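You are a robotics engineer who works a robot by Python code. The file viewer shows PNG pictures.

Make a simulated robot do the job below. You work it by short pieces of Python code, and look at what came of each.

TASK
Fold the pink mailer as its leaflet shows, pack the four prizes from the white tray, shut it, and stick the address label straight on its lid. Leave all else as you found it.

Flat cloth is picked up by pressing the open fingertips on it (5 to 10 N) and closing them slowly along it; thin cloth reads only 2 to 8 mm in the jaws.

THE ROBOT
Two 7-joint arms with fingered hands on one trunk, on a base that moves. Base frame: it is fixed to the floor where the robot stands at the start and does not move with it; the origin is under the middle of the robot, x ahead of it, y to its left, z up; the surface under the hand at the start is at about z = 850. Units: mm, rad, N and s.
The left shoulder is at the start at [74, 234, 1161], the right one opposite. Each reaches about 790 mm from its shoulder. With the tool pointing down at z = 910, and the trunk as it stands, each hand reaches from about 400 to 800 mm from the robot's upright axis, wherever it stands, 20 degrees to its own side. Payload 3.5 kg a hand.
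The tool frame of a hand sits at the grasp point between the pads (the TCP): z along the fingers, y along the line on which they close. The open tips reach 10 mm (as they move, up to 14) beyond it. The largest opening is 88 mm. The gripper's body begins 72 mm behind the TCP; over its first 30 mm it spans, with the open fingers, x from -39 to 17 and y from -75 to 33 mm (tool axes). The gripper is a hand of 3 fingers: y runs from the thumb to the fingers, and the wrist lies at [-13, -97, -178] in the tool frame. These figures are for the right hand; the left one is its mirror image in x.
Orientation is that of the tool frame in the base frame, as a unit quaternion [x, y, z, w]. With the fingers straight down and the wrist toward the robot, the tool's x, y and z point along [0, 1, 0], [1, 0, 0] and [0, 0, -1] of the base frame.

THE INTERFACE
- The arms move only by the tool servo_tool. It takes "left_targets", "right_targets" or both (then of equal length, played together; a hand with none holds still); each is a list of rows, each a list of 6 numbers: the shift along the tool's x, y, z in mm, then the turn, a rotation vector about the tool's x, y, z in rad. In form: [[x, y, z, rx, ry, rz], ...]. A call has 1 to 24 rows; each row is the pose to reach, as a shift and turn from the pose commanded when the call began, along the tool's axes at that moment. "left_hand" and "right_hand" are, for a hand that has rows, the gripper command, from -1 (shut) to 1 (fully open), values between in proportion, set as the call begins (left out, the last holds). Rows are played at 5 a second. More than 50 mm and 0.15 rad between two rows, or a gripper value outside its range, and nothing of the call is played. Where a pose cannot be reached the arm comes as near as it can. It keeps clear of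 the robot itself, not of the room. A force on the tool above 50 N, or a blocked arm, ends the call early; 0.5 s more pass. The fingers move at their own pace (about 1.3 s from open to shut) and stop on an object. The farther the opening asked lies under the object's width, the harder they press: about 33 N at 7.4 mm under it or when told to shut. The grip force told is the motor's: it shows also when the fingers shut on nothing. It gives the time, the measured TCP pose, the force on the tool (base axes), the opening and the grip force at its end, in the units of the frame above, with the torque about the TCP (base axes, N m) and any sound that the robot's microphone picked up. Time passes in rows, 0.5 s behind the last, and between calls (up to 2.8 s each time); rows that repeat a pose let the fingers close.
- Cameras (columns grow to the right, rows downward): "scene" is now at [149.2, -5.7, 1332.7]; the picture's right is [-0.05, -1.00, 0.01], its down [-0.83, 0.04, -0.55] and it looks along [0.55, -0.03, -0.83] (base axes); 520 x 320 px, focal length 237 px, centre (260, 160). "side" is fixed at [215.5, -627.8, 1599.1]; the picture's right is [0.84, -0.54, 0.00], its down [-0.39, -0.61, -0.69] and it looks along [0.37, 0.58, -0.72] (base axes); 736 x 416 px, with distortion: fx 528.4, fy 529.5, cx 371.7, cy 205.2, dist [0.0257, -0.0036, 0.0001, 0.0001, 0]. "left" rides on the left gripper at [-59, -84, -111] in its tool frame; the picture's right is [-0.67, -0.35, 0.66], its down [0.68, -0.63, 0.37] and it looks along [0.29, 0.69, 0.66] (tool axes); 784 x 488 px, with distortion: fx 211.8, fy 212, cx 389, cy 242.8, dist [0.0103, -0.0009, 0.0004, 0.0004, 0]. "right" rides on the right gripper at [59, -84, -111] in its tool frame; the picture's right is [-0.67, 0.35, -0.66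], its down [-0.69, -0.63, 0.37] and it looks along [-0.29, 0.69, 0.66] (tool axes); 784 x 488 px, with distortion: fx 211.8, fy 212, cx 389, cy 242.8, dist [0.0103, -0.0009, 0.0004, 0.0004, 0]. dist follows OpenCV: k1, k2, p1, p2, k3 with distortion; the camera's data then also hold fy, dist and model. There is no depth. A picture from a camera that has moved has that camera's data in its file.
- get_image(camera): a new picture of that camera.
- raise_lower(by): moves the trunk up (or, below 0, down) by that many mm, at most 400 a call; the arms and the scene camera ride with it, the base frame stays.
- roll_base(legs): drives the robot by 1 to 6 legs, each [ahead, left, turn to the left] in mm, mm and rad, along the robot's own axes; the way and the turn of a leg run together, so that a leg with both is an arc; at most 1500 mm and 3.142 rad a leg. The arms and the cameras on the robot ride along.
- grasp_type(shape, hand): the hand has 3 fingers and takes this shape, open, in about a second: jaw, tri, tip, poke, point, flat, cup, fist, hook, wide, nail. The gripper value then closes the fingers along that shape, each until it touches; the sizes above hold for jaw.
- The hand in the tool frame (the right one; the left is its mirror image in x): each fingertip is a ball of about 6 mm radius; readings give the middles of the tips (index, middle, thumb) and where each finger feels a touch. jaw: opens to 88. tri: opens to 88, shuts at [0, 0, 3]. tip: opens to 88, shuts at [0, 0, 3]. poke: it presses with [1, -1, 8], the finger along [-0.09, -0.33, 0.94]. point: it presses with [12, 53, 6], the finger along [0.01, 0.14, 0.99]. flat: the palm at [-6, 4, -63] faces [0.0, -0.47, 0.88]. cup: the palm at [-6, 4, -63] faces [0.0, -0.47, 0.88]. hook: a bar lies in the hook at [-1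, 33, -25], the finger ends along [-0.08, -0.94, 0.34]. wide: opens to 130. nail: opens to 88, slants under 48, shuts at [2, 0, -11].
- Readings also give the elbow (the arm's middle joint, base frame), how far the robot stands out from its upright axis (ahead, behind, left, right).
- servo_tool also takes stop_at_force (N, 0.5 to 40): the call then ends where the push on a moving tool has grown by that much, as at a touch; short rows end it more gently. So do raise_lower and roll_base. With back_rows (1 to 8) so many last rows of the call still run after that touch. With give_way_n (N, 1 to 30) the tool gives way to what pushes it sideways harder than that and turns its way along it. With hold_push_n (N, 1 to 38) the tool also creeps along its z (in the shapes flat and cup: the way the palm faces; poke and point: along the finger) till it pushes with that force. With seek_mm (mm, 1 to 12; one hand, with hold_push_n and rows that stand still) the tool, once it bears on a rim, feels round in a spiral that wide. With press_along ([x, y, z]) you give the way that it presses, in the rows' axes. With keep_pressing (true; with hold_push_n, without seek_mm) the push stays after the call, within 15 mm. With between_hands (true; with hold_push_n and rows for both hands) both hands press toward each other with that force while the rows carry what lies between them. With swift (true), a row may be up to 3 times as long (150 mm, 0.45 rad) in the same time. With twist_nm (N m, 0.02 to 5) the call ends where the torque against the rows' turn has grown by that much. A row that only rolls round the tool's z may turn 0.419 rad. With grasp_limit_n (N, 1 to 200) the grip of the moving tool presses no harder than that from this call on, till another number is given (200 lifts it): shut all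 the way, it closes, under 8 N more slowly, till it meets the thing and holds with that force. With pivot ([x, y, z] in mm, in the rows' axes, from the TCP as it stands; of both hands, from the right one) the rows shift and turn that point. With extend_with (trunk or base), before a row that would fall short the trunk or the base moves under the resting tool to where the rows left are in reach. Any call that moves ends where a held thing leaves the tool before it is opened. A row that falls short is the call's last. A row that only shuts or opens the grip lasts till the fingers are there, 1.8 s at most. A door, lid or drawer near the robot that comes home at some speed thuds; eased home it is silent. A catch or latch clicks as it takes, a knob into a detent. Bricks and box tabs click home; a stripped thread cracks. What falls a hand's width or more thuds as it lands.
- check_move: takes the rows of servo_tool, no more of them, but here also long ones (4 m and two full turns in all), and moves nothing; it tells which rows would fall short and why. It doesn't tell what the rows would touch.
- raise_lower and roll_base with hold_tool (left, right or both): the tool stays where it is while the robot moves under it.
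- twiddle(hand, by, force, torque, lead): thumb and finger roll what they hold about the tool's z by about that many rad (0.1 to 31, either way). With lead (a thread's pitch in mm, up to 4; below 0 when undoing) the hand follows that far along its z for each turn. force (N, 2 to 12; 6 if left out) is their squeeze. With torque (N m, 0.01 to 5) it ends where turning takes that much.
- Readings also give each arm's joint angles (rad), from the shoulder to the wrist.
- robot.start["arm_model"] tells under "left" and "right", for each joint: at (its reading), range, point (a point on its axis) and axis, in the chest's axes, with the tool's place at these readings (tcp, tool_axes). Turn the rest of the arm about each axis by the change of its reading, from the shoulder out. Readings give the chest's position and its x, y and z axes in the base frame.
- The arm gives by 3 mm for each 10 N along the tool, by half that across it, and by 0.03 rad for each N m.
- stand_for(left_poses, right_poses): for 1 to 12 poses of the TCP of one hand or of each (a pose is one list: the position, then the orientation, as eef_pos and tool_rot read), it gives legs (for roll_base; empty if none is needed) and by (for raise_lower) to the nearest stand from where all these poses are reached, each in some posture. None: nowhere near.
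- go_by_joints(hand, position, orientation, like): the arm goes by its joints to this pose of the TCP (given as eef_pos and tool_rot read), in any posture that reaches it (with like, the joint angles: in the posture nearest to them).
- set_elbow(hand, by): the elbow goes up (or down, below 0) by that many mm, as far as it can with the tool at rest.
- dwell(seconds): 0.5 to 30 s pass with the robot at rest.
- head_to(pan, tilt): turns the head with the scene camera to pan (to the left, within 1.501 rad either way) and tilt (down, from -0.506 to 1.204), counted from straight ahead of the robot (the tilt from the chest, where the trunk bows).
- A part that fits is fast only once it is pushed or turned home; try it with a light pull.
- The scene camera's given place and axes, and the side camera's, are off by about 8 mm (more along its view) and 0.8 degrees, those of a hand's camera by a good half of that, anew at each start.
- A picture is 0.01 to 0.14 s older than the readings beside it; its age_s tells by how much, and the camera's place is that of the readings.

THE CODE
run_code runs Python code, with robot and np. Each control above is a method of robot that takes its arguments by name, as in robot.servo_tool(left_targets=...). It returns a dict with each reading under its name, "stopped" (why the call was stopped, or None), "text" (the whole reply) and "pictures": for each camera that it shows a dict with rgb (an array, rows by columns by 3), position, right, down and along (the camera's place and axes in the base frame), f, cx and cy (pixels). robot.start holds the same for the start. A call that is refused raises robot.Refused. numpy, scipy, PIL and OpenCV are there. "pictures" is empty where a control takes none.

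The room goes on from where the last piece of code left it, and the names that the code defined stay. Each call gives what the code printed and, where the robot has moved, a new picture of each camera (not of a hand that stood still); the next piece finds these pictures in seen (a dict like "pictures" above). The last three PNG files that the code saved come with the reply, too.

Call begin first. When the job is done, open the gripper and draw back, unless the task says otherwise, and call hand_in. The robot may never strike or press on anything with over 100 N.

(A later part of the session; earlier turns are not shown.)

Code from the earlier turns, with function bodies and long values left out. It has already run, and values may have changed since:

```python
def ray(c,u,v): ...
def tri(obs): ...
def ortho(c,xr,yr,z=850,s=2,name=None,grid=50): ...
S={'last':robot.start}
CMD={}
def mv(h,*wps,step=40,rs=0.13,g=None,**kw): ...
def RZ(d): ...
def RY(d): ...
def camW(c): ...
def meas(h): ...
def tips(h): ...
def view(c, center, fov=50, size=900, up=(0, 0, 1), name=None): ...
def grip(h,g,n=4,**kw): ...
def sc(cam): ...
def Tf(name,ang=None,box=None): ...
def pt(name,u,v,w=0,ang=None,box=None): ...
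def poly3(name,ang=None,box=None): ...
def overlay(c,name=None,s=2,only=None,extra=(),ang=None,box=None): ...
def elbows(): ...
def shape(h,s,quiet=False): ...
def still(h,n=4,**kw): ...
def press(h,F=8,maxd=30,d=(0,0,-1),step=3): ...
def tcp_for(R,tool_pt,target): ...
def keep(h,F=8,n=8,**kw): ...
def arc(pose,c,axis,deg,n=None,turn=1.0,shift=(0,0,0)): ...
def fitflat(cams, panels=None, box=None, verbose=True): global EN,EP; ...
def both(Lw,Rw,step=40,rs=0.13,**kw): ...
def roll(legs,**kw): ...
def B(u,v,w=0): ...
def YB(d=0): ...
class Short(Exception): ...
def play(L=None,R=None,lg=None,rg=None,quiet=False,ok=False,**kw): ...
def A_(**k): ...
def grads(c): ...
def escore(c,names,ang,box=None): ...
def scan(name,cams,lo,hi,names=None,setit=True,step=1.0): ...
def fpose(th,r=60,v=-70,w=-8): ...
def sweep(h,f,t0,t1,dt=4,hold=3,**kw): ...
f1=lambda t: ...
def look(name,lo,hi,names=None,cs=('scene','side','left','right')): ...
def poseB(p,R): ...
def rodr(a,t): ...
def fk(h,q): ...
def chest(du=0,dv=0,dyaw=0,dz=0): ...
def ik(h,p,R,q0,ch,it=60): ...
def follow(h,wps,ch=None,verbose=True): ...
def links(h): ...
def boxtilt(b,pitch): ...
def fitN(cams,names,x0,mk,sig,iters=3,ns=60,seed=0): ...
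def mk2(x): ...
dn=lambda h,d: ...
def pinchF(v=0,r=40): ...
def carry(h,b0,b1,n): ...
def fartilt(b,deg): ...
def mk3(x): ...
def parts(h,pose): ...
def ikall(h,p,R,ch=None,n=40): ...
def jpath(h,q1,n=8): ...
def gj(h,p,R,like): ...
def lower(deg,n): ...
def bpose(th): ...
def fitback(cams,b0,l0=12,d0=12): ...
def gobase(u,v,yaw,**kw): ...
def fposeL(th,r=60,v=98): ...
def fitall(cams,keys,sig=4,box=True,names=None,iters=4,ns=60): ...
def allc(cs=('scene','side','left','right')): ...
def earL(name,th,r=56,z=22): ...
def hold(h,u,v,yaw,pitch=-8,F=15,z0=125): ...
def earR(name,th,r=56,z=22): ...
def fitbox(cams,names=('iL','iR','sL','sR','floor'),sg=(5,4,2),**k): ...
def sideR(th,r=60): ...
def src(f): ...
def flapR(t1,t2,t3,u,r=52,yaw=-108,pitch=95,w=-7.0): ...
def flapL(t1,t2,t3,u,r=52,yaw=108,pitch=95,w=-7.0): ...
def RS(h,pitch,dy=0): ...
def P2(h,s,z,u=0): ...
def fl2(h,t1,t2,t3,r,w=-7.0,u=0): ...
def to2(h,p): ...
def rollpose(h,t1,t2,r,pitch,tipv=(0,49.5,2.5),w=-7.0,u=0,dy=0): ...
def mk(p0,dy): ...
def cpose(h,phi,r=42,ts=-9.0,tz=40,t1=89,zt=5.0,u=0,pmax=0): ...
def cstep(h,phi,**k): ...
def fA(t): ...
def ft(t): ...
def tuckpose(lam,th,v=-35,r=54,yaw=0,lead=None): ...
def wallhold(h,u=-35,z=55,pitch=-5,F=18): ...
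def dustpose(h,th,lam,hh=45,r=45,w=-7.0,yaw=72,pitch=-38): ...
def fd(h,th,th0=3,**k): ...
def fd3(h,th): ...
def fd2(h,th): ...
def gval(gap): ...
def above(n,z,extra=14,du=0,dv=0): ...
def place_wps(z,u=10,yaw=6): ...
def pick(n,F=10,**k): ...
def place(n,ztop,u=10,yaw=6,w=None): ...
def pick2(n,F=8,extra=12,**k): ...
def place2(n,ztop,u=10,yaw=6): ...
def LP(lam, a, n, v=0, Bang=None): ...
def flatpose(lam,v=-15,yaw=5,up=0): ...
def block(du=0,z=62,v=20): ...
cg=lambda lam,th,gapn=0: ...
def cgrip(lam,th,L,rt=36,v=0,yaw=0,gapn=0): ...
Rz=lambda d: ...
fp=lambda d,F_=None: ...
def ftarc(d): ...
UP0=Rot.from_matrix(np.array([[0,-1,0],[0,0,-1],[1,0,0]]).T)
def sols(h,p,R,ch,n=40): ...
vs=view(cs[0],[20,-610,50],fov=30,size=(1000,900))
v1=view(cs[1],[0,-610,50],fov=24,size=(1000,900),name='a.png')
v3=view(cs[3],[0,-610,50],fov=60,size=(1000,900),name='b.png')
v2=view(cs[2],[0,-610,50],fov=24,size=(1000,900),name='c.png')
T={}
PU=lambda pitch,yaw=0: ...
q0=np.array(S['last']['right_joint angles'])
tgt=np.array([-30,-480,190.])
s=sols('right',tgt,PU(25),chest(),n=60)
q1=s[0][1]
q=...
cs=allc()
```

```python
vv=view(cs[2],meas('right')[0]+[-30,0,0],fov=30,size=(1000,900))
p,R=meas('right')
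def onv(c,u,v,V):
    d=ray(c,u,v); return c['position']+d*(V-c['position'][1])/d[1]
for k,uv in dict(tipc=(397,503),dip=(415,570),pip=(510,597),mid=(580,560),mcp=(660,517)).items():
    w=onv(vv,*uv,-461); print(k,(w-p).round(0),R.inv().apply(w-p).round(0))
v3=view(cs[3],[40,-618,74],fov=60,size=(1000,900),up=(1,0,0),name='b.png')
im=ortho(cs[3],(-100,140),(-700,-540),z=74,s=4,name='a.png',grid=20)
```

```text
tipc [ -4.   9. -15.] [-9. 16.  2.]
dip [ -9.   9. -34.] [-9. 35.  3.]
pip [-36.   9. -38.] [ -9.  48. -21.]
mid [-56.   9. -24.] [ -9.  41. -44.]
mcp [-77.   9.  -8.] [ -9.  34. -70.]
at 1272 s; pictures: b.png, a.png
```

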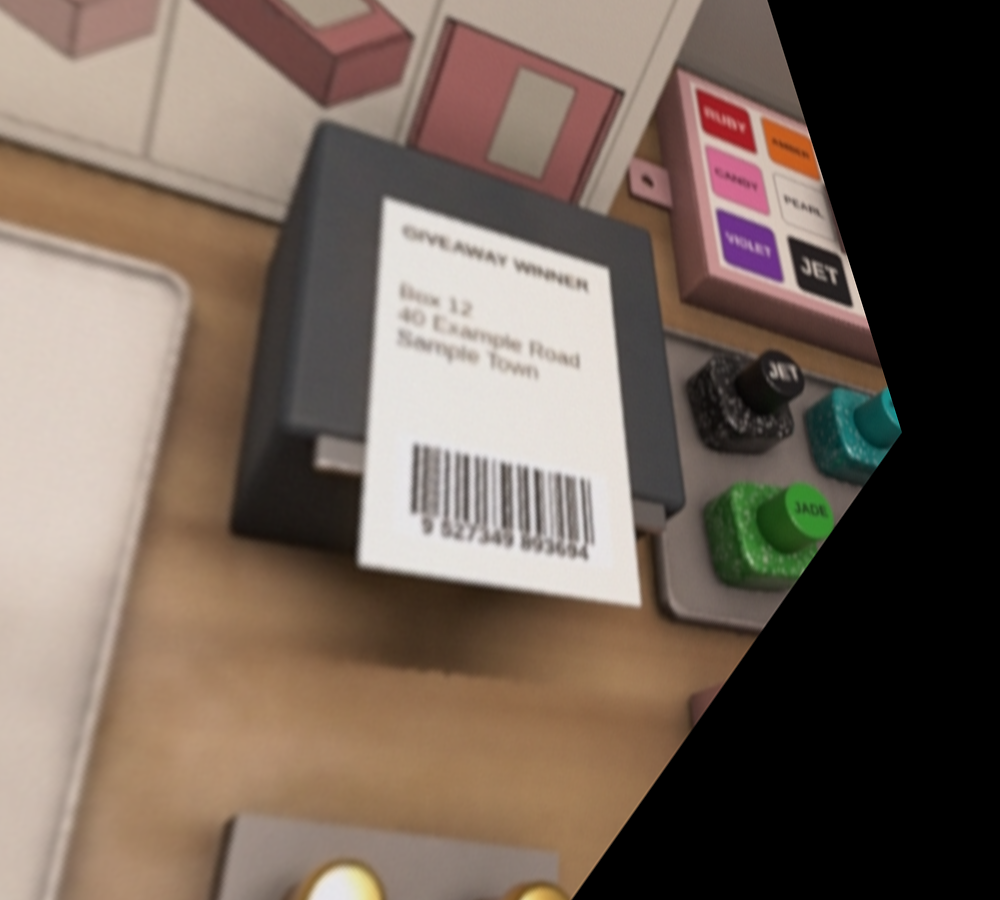

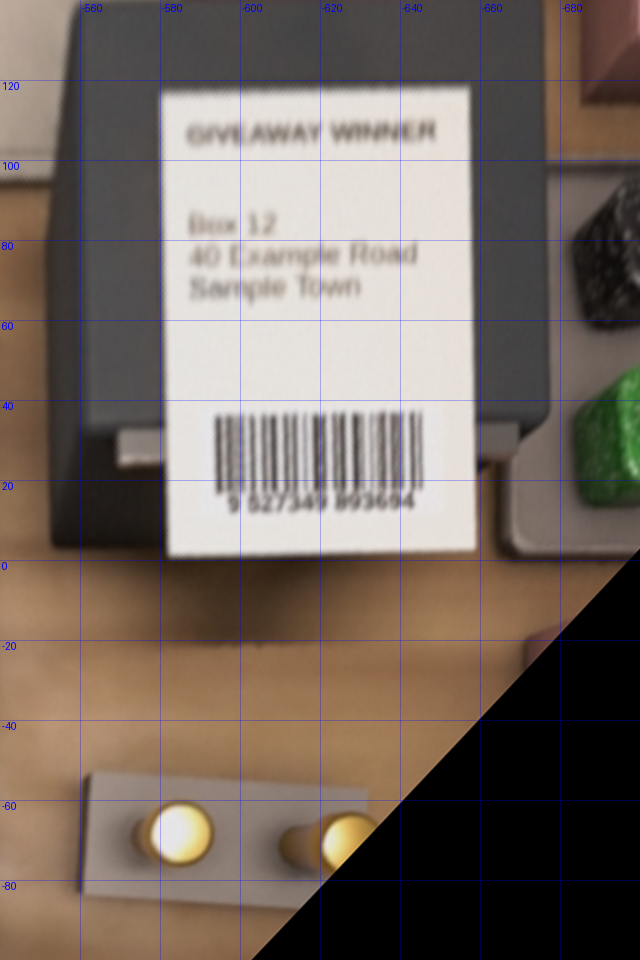

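```python
r=mv('right',([5,-545,120],PU(24)),([5,-545,75],PU(24)),step=20)
r=mv('right',([5,-560,75],PU(24)),step=5,stop_at_force=3)
cs=allc()
view(cs[2],[0,-590,70],fov=24,size=(1000,900),name='c.png')
view(cs[3],[10,-590,74],fov=60,size=(1000,900),up=(1,0,0),name='b.png')
view(cs[1],[0,-590,70],fov=20,size=(1000,900),name='a.png')
```

```text
R p [   4.4 -545.5   73.5] err [-0.6 -0.5 -1.5] dR 0.002 F [ 0.8 -0.5  0.5] gap 19.8 gf 0.0 tips [[2, -551, 57], [1, -536, 58], [13, -545, 88]]
R p [   5.6 -561.2   74.4] err [ 0.6 -1.2 -0.6] dR 0.003 F [-0.6 -1.2 -0.8] gap 19.8 gf 0.0 tips [[3, -566, 58], [2, -552, 59], [15, -561, 89]]
at 1275 s; pictures: scene, right, side, c.png, b.png, a.png
```

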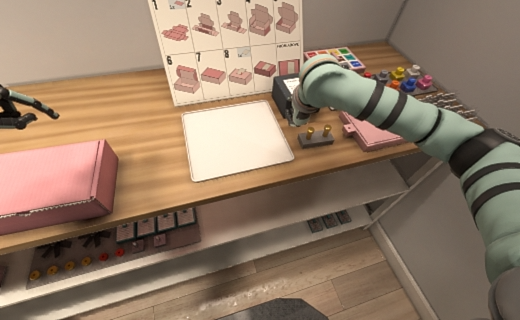

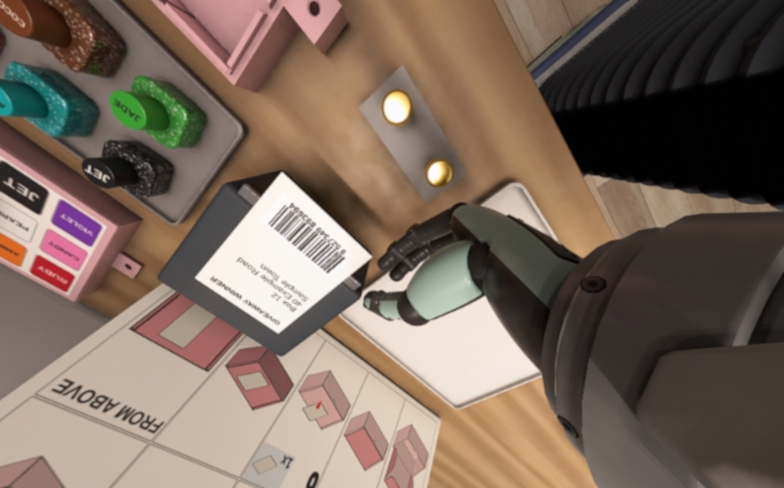

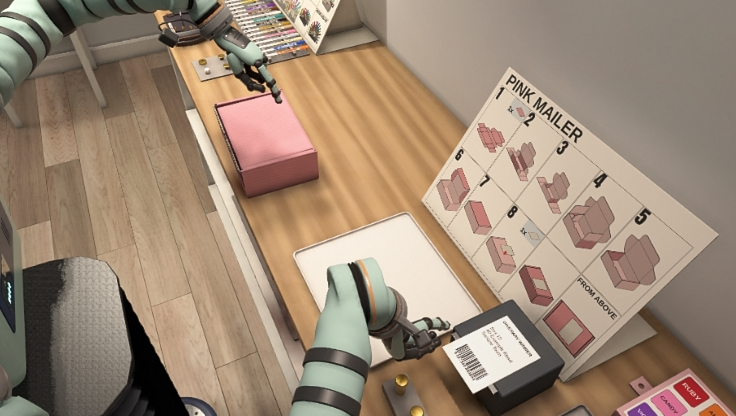

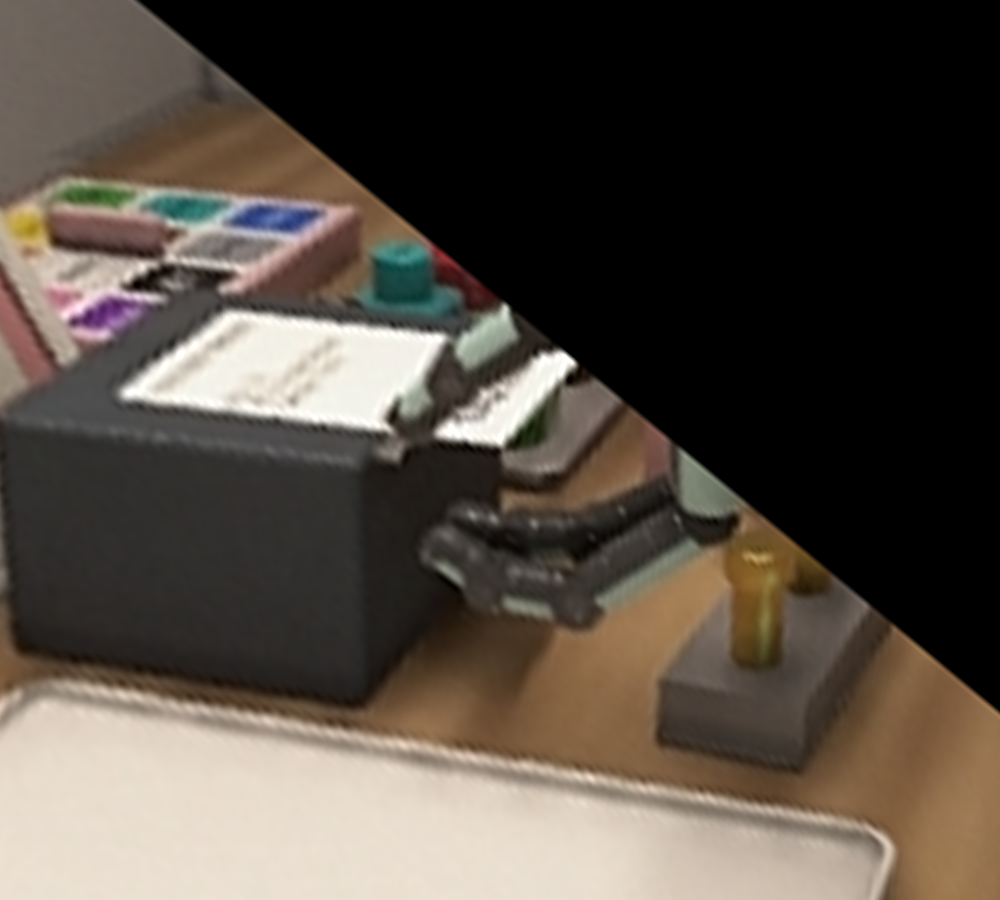

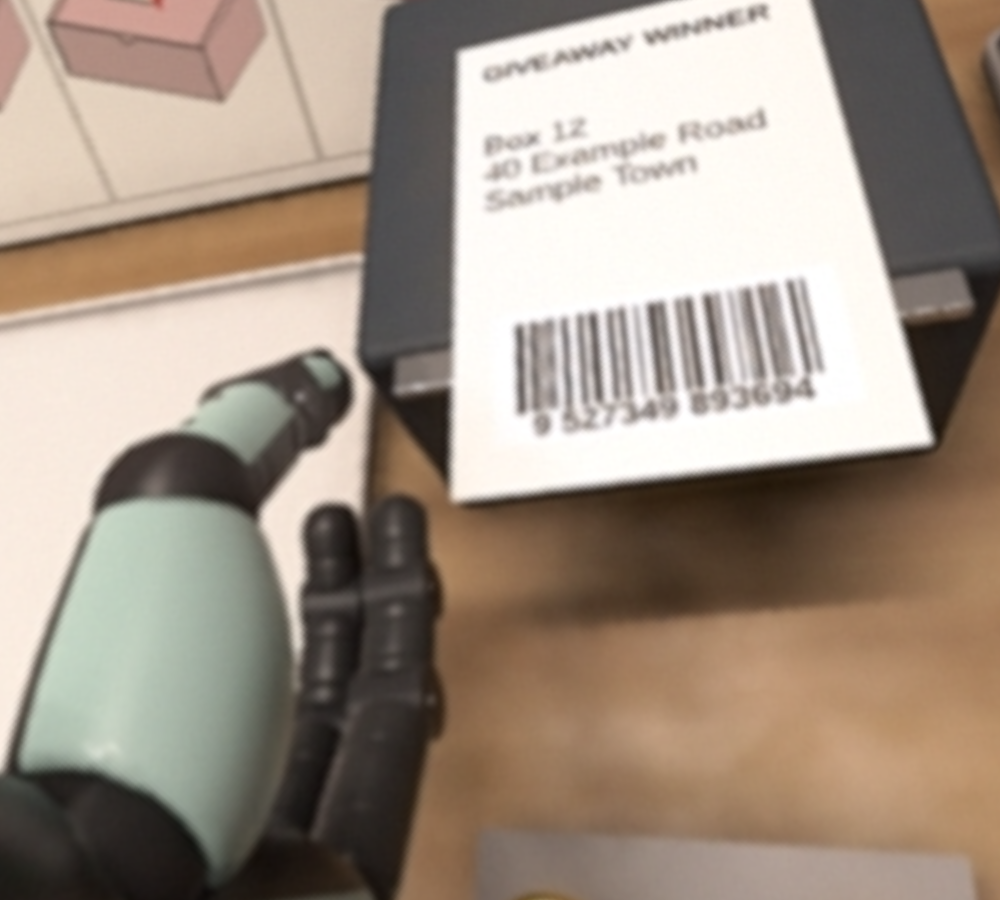

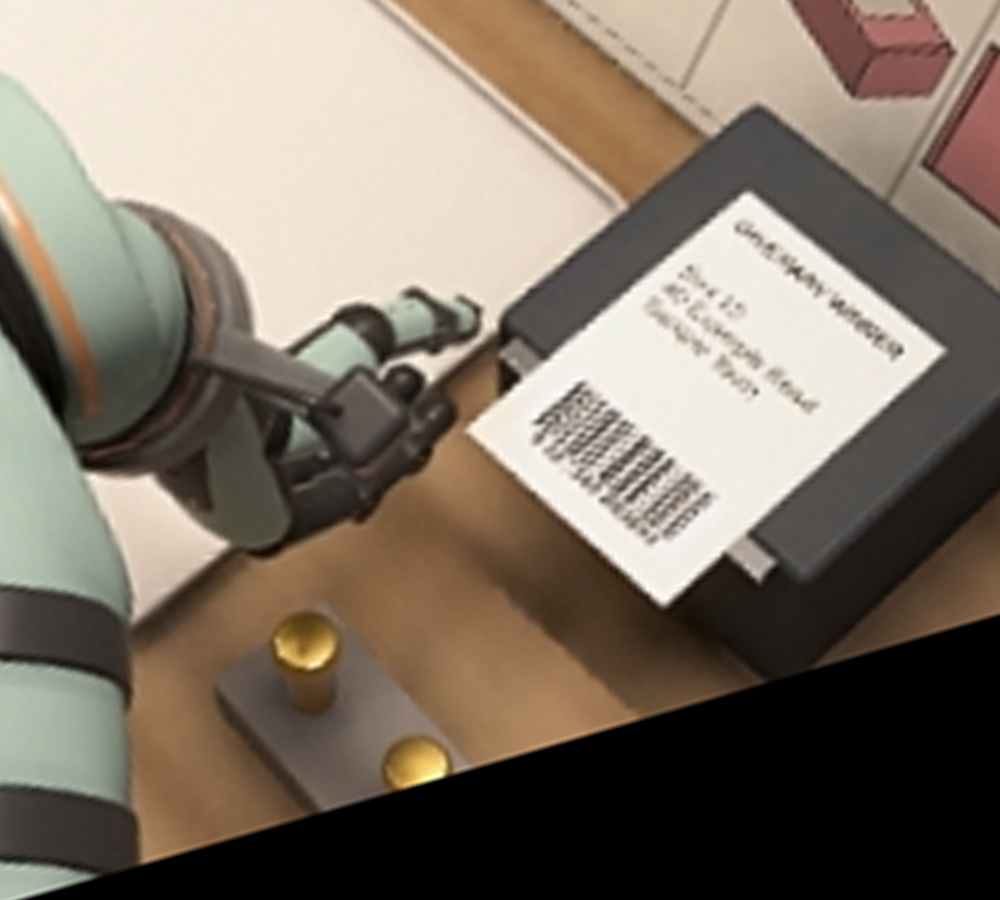

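```python
vl=view(cs[2],[0,-590,70],fov=24,size=(1000,900)); vr=view(cs[3],[10,-590,74],fov=60,size=(1000,900),up=(1,0,0)); vd=view(cs[1],[0,-590,70],fov=20,size=(1000,900))
print('tips',np.array(tips('right')).round(1))
print('idx',tri([(vl,468,522),(vr,399,522),(vd,436,412)]))
print('mid',tri([(vl,441,548),(vr,331,531),(vd,402,383)]))
print('thb',tri([(vl,408,416),(vr,322,378),(vd,460,318)]))
print('NL',tri([(vl,503,447),(vr,451,502),(vd,467,431)]))
print('NR',tri([(vr,936,445),(vd,665,606)]))
print('FL',tri([(vl,119,400),(vr,457,50),(vd,749,191)]))
print('pin',tri([(vl,757,553),(vd,306,641)]))
print('mcp',onv(vl,715,543,-556),onv(vl,660,578,-556))
```

```text
tips [[   3.  -566.3   58. ]
 [   2.2 -551.9   59. ]
 [  14.6 -560.7   89.2]]
idx (array([   1.3, -565.5,   59.8]), [1.2545840704956126, 3.2132168671134, 2.1649198172523296])
mid (array([   2.2, -550.7,   58.1]), [0.1494743469834555, 2.7170035942997948, 2.6205767787838155])
thb (array([  15.7, -561.5,   89.5]), [1.246800993567802, 3.73357267651042, 2.794063985528566])
NL (array([  -2.7, -581.7,   75.2]), [1.2213732334344827, 2.8478554243183583, 1.682851638573655])
NR (array([  -2.9, -657.5,   79.7]), [1.8397934465120926, 1.8397934465120613])
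FL (array([ 109.6, -580.3,   76.1]), [2.274203419310574, 3.189634532276314, 1.1346859510476446])
pin (array([ -71.8, -588.9,   51. ]), [0.2546342646812975, 0.25463426468132666])
mcp [ -68.2 -556.    67.8] [ -54.5 -556.    56. ]
at 1275 s; pictures: none, as the robot has not moved
```

```python
r=mv('right',([6,-565,76.5],PU(24)),([6,-619.5,76.5],PU(24)),step=4,stop_at_force=2.5)
cs=allc()
view(cs[2],[0,-610,70],fov=24,size=(1000,900),name='c.png')
view(cs[3],[10,-620,74],fov=60,size=(1000,900),up=(1,0,0),name='b.png')
```

```text
R p [   7.3 -620.    75.6] err [ 1.3 -0.5 -0.9] dR 0.002 F [-0.2  0.3 -0.3] gap 19.8 gf 0.0 tips [[5, -625, 59], [4, -611, 60], [16, -620, 90]]
at 1279 s; pictures: scene, right, side, c.png, b.png
```

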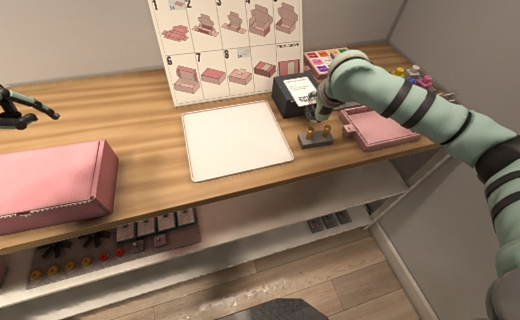

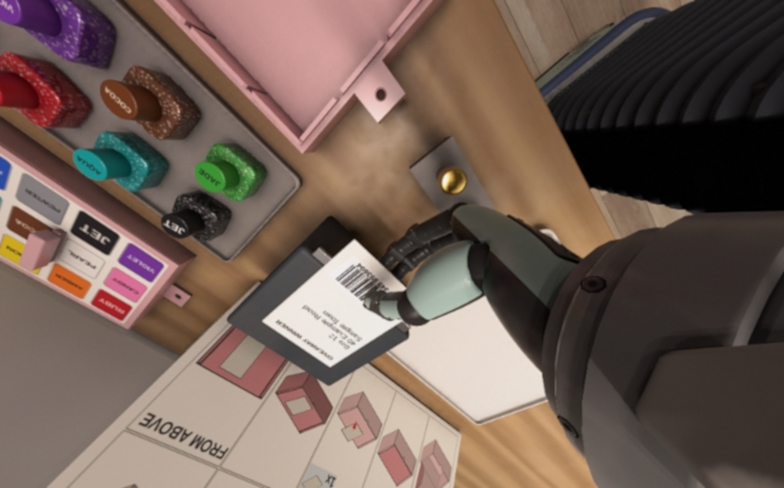

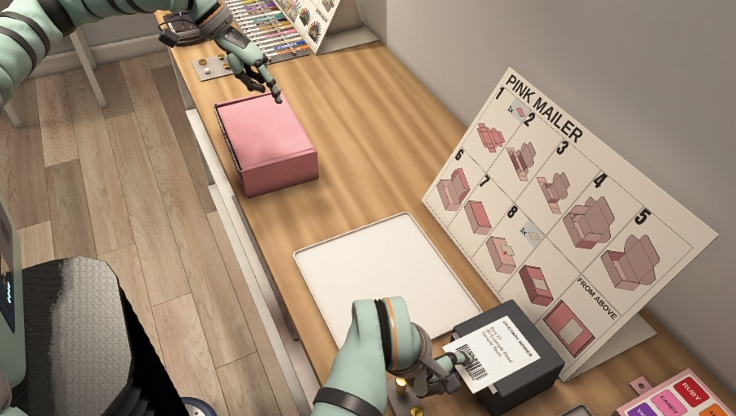

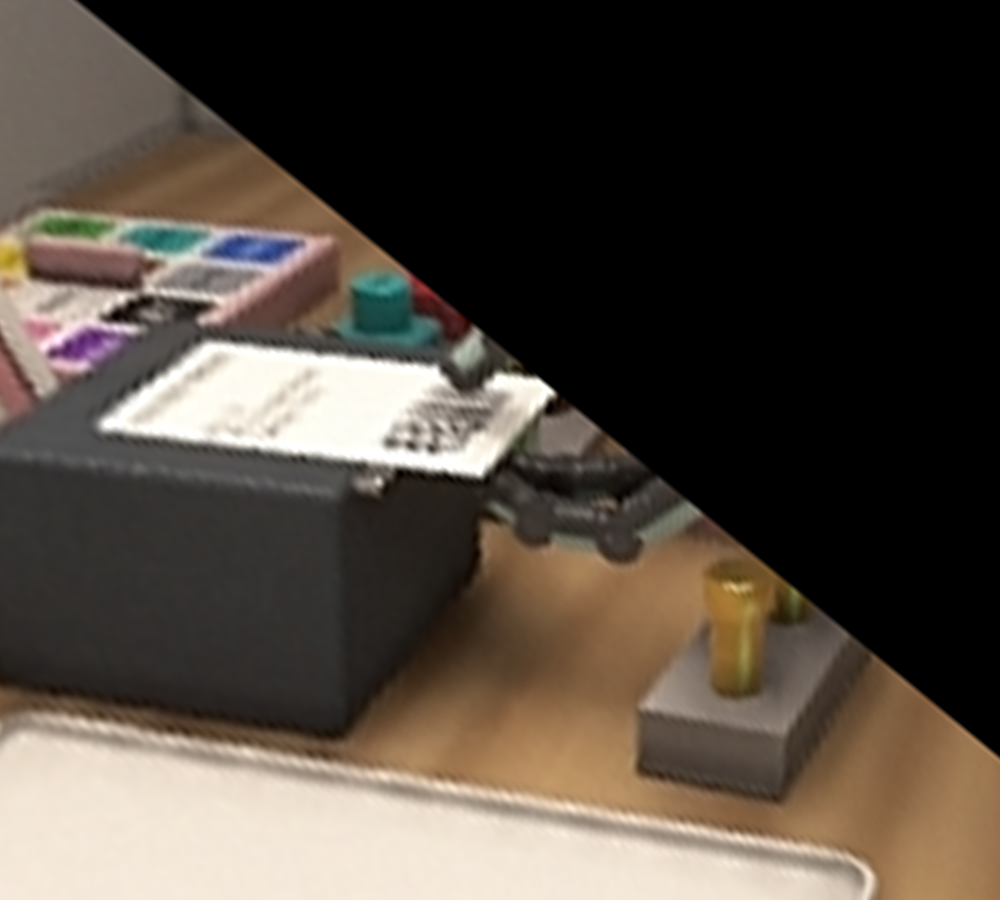

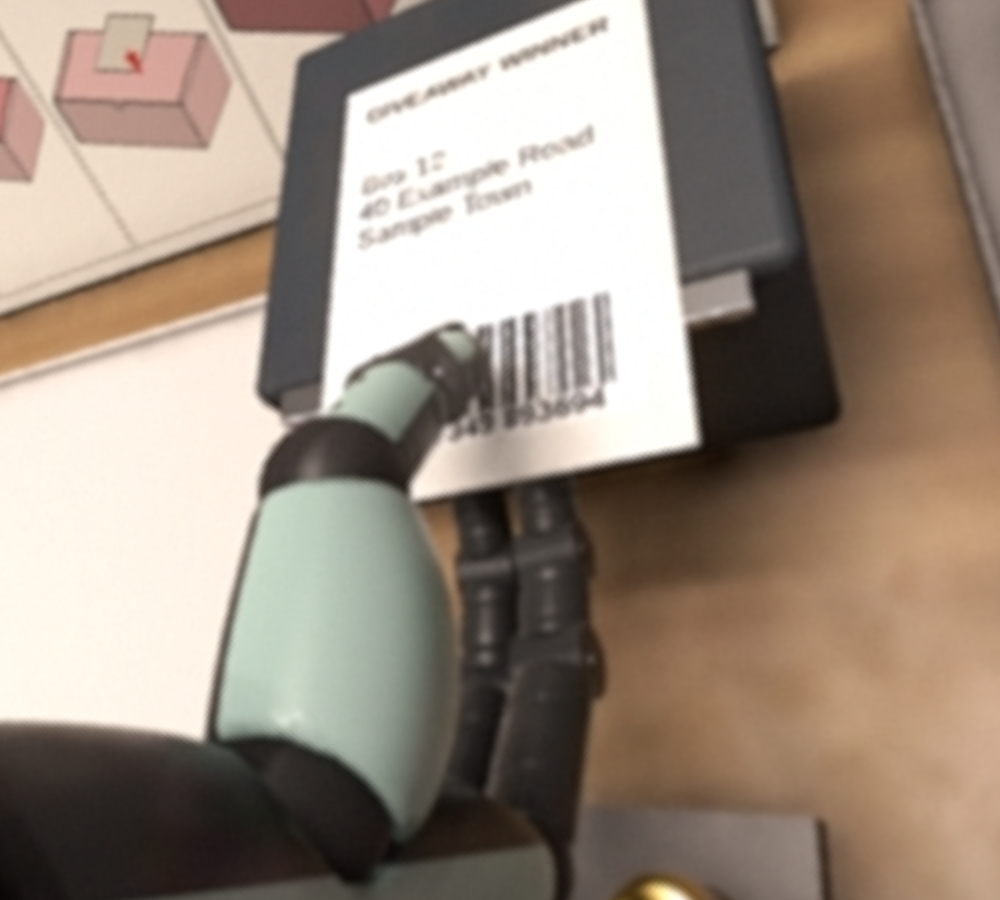

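```python
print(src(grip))
r=mv('right',([6,-619.5,76.5],PU(19)),step=4,rs=0.03,stop_at_force=2.5)
r=grip('right',-1,6)
print(r['text'][:1500])
cs=allc()
view(cs[2],[0,-610,70],fov=24,size=(1000,900),name='c.png')
view(cs[3],[10,-620,74],fov=60,size=(1000,900),up=(1,0,0),name='b.png')
```

```text
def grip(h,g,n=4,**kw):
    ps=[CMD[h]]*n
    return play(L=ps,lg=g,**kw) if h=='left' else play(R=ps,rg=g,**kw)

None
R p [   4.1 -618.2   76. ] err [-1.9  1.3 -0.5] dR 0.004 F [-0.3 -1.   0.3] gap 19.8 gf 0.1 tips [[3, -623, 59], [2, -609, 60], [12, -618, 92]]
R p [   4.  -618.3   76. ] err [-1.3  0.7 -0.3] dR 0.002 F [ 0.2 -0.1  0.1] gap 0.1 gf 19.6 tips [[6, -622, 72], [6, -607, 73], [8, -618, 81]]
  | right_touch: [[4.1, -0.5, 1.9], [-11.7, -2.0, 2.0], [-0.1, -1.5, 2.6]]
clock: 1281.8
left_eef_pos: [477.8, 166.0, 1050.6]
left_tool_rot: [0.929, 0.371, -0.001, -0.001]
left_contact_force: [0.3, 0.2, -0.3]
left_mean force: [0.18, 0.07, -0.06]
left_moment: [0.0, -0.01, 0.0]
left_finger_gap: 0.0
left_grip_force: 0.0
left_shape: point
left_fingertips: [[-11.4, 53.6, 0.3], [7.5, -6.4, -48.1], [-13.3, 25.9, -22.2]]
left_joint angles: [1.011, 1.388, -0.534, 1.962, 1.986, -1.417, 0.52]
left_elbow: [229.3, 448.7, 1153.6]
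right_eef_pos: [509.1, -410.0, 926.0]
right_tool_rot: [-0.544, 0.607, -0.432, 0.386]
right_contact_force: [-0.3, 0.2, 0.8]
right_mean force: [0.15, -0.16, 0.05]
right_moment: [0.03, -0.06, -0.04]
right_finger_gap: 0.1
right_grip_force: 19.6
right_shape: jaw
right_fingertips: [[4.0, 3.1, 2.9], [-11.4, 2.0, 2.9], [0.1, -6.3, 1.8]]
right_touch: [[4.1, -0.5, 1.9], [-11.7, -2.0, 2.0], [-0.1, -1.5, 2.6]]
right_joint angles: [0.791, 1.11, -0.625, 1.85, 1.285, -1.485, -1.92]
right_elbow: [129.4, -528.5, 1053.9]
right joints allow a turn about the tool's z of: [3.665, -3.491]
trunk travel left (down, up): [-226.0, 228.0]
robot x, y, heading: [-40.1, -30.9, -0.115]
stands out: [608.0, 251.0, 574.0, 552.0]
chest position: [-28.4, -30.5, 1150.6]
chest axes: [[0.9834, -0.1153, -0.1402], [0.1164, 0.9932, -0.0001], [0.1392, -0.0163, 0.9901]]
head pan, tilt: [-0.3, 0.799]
at 1282 s; pictures: scene, right, side, c.png, b.png
```

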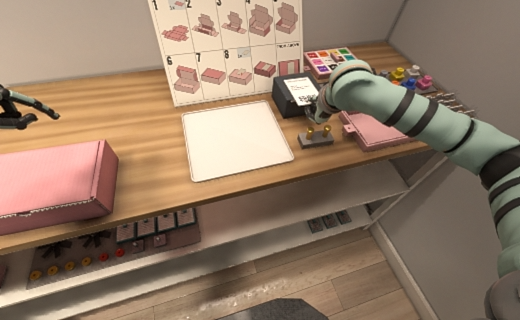

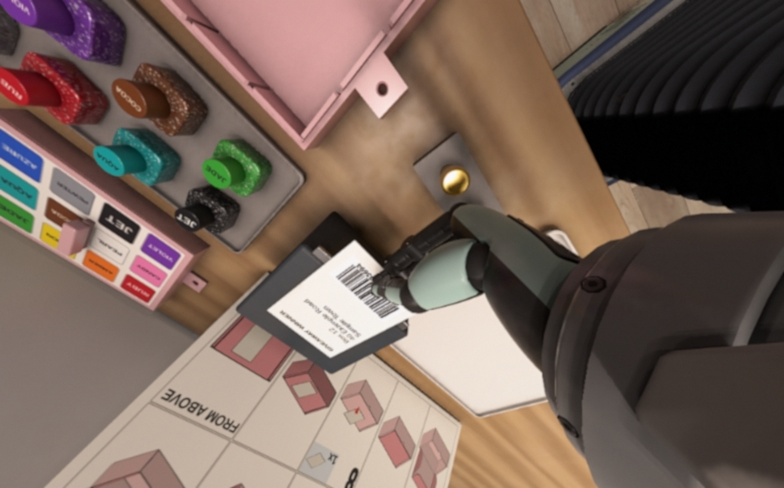

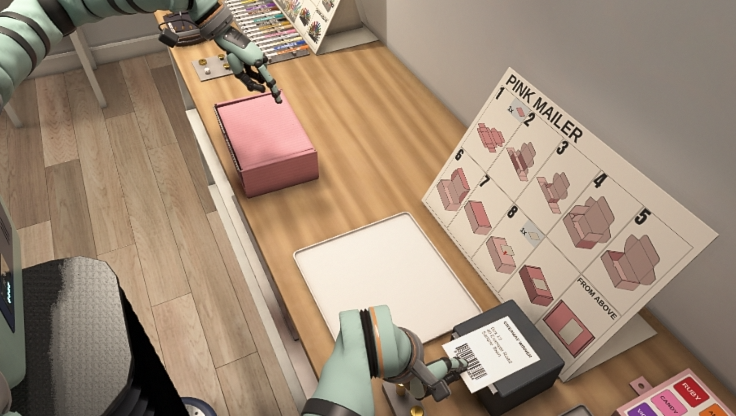

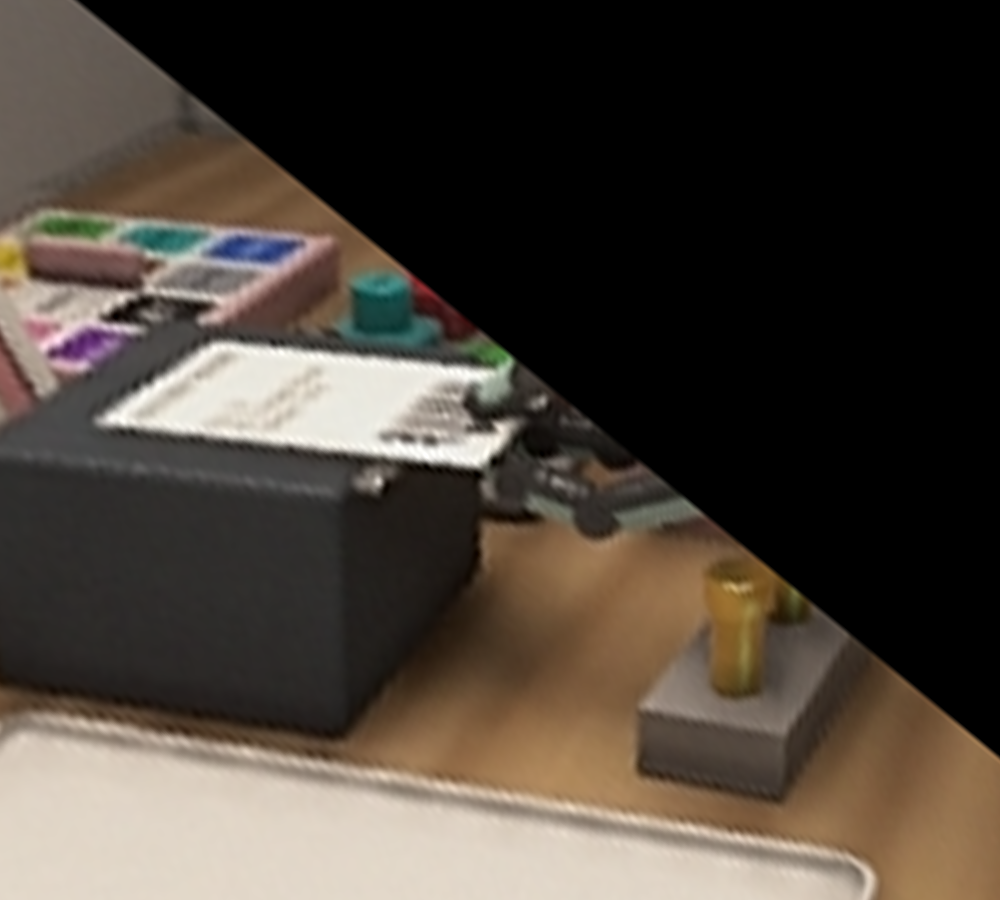

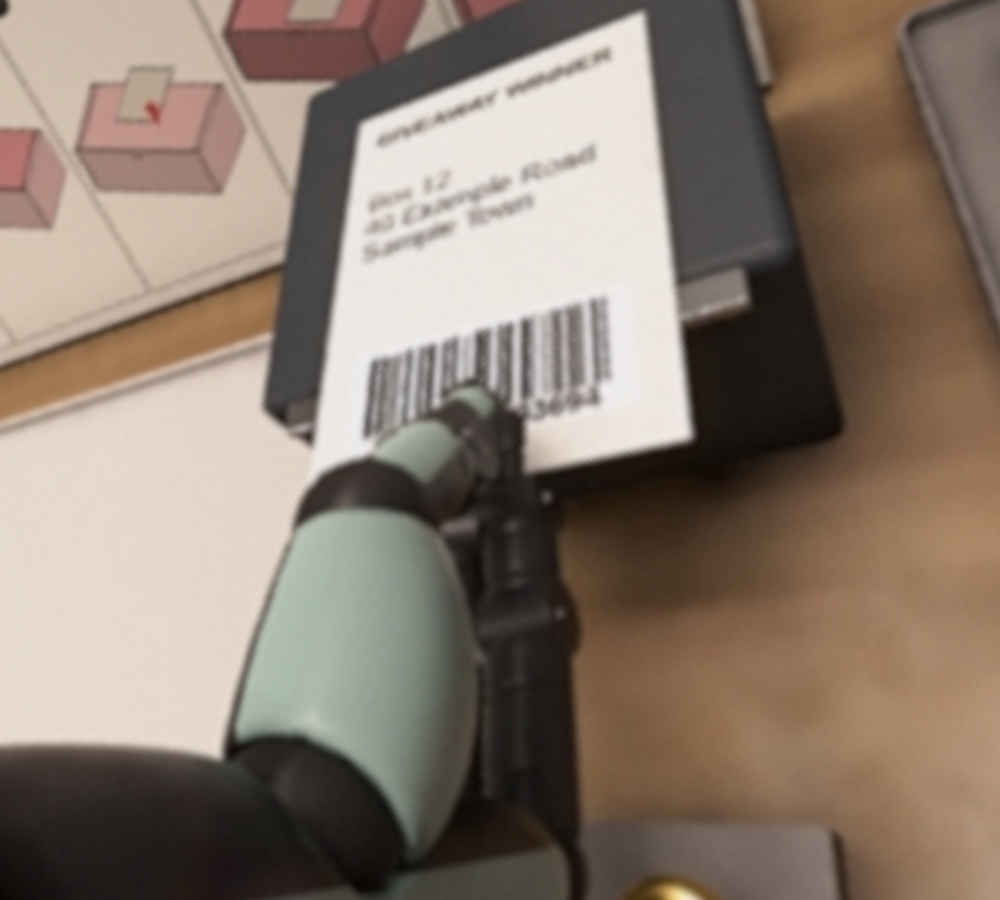

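```python
r=grip('right',-1,4,grasp_limit_n=10)
r=mv('right',([5,-619.5,86],PU(17)),([2,-619.5,112],PU(12)),step=3,stop_at_force=5,ok=True)
cs=allc()
view(cs[2],[30,-610,90],fov=24,size=(1000,900),name='c.png')
view(cs[3],[30,-620,104],fov=70,size=(1000,900),up=(1,0,0),name='b.png')
view(cs[1],[30,-610,100],fov=20,size=(1000,900),name='a.png')
```

```text
R p [   4.1 -618.1   76. ] err [-0.6  0.6 -0.2] dR 0.002 F [-0.3  0.1 -0. ] gap 0.1 gf 10.6 tips [[7, -624, 73], [6, -609, 73], [9, -619, 81]]
  | right_touch: [[5.9, -1.0, 1.9], [-8.9, -0.6, 2.0], [1.2, -2.8, 2.5]]
R p [   3.3 -619.5  110.9] err [ 1.3  0.  -1.1] dR 0.004 F [ 1.1 -0.5  0.3] gap 0.1 gf 9.3 tips [[6, -624, 108], [5, -610, 108], [7, -620, 116]]
  | right_touch: [[2.9, -1.6, 2.0], [-9.3, -2.2, 2.4], [-0.3, -2.3, 3.8]]
at 1286 s; pictures: scene, right, side, c.png, b.png, a.png
```

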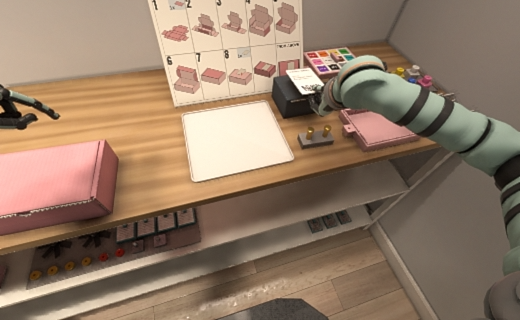

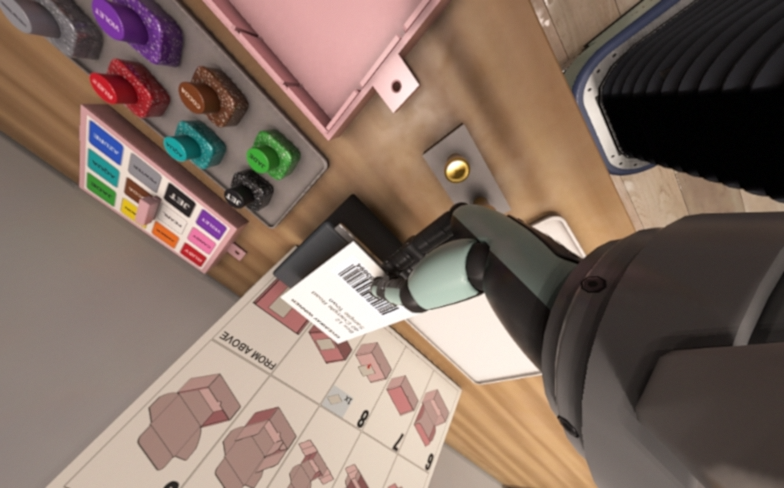

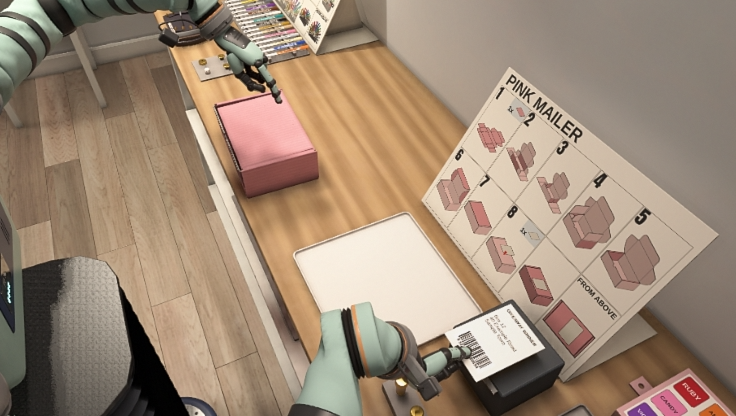

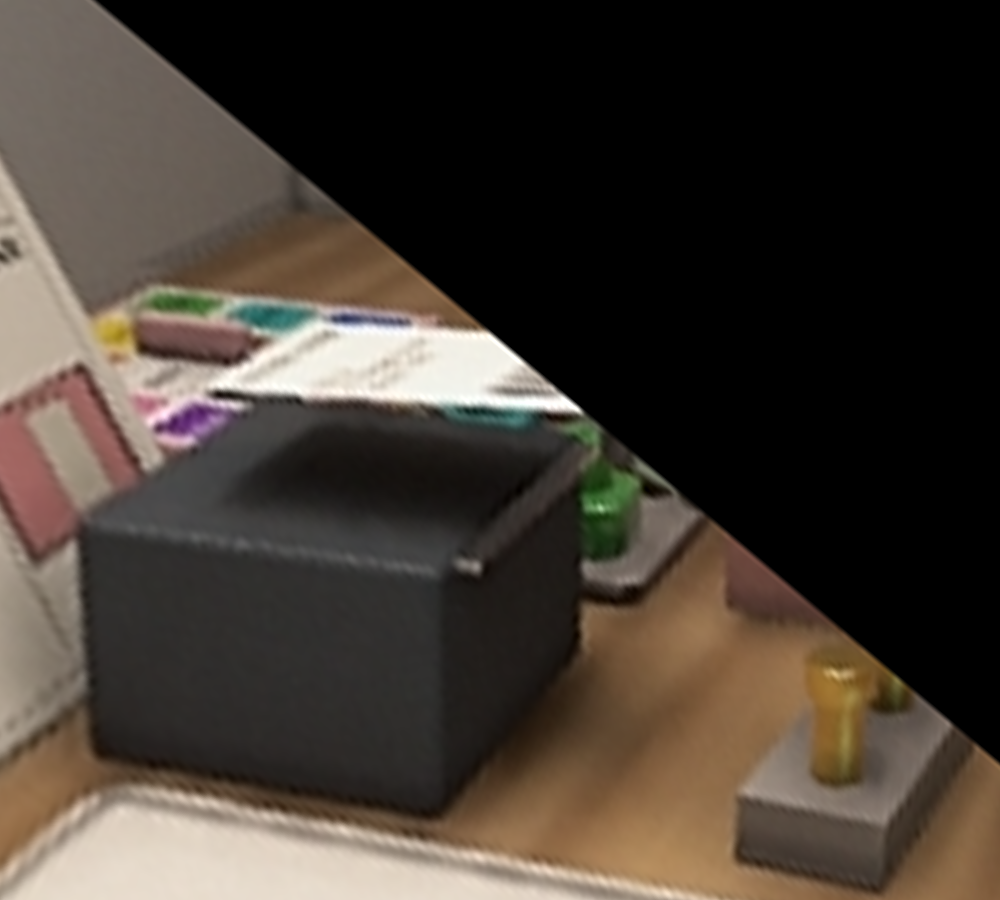

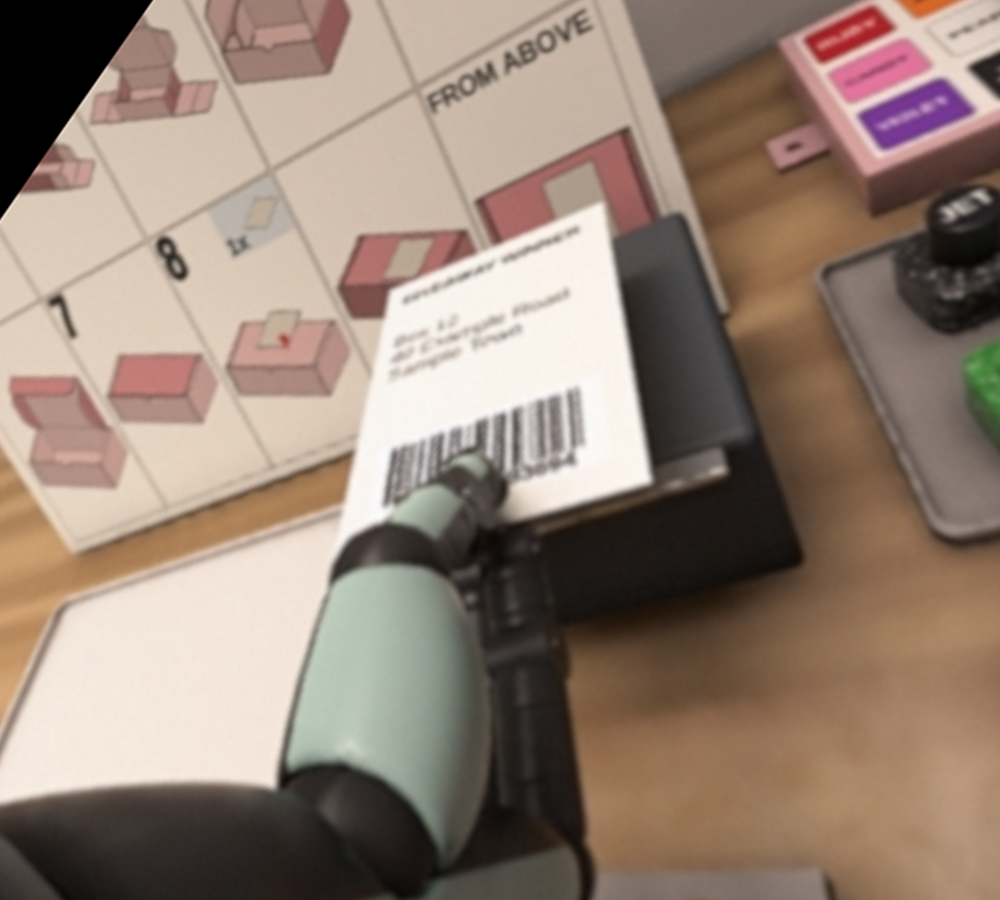

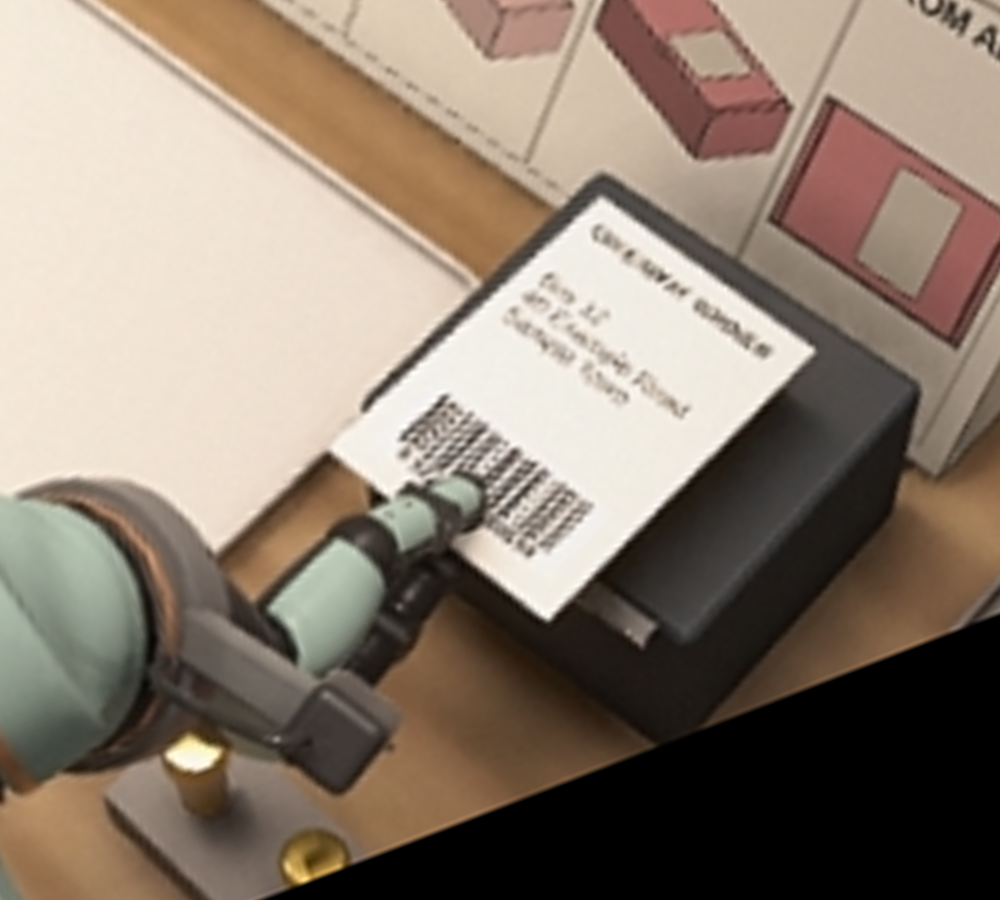

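```python
r=mv('right',([-20,-615,150],PU(12)),([-90,-420,165],PU(12)),step=15)
elbows()
cs=allc()
view(cs[3],meas('right')[0]+[40,0,0],fov=70,size=(1000,900),up=(1,0,0),name='b.png')
# plan
for du,dv in [(-35,350),(-35,400),(-70,380)]:
    ch=chest(du=du,dv=dv); print(du,dv)
    follow('right',[([-125,-420+dv,165],PU(12)),([-125,-10,110],PU(28)),([-160,-10,105],PU(28))],ch)
```

```text
R p [ -88.2 -420.3  166.7] err [ 1.8 -0.3  1.7] dR 0.007 F [-0.1  0.1  0.1] gap 0.1 gf 9.5 tips [[-86, -424, 164], [-87, -411, 165], [-85, -421, 172]]
  | right_touch: [[3.1, -2.0, 2.5], [-9.0, -1.7, 2.5], [0.2, -2.0, 2.7]]
elbows [-368.4  204.5  303.6] [-264.7 -686.9  236.3] jL [1.012, 1.389, -0.534, 1.963, 1.99, -1.419, 0.522] jR [1.222, 0.829, -0.937, 2.278, 1.508, -2.225, -0.906]
-35 350
  r err 0 q [1.21, 0.83, -0.94, 2.27, 1.49, -2.22, -0.92] elbow [-299. -337.  232.] wrist [-279.  -57.  297.]
  r err 0 q [1.28, 0.62, -1.01, 2.0, 1.67, -2.2, -0.92] elbow [-274. -276.  221.] wrist [-236.    3.  279.]
  r err 0 q [1.29, 0.64, -1.07, 2.12, 1.71, -2.24, -0.77] elbow [-275. -280.  224.] wrist [-271.    3.  274.]
-35 400
  r err 0 q [1.21, 0.83, -0.94, 2.27, 1.49, -2.22, -0.92] elbow [-299. -287.  232.] wrist [-279.   -7.  297.]
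  r err 0 q [1.2, 0.77, -0.95, 2.09, 1.67, -2.15, -1.02] elbow [-294. -273.  220.] wrist [-236.    3.  279.]
  r err 0 q [1.2, 0.79, -1.0, 2.22, 1.7, -2.19, -0.88] elbow [-297. -279.  223.] wrist [-271.    3.  274.]
-70 380
  r err 0 q [1.19, 0.79, -0.89, 2.14, 1.42, -2.13, -1.09] elbow [-332. -300.  224.] wrist [-279.  -27.  297.]
  r err 0 q [1.23, 0.67, -0.94, 1.92, 1.62, -2.12, -1.12] elbow [-318. -265.  216.] wrist [-236.    3.  279.]
  r err 0 q [1.22, 0.7, -0.98, 2.06, 1.65, -2.17, -0.98] elbow [-322. -274.  216.] wrist [-271.    3.  274.]
at 1290 s; pictures: scene, right, side, b.png
```

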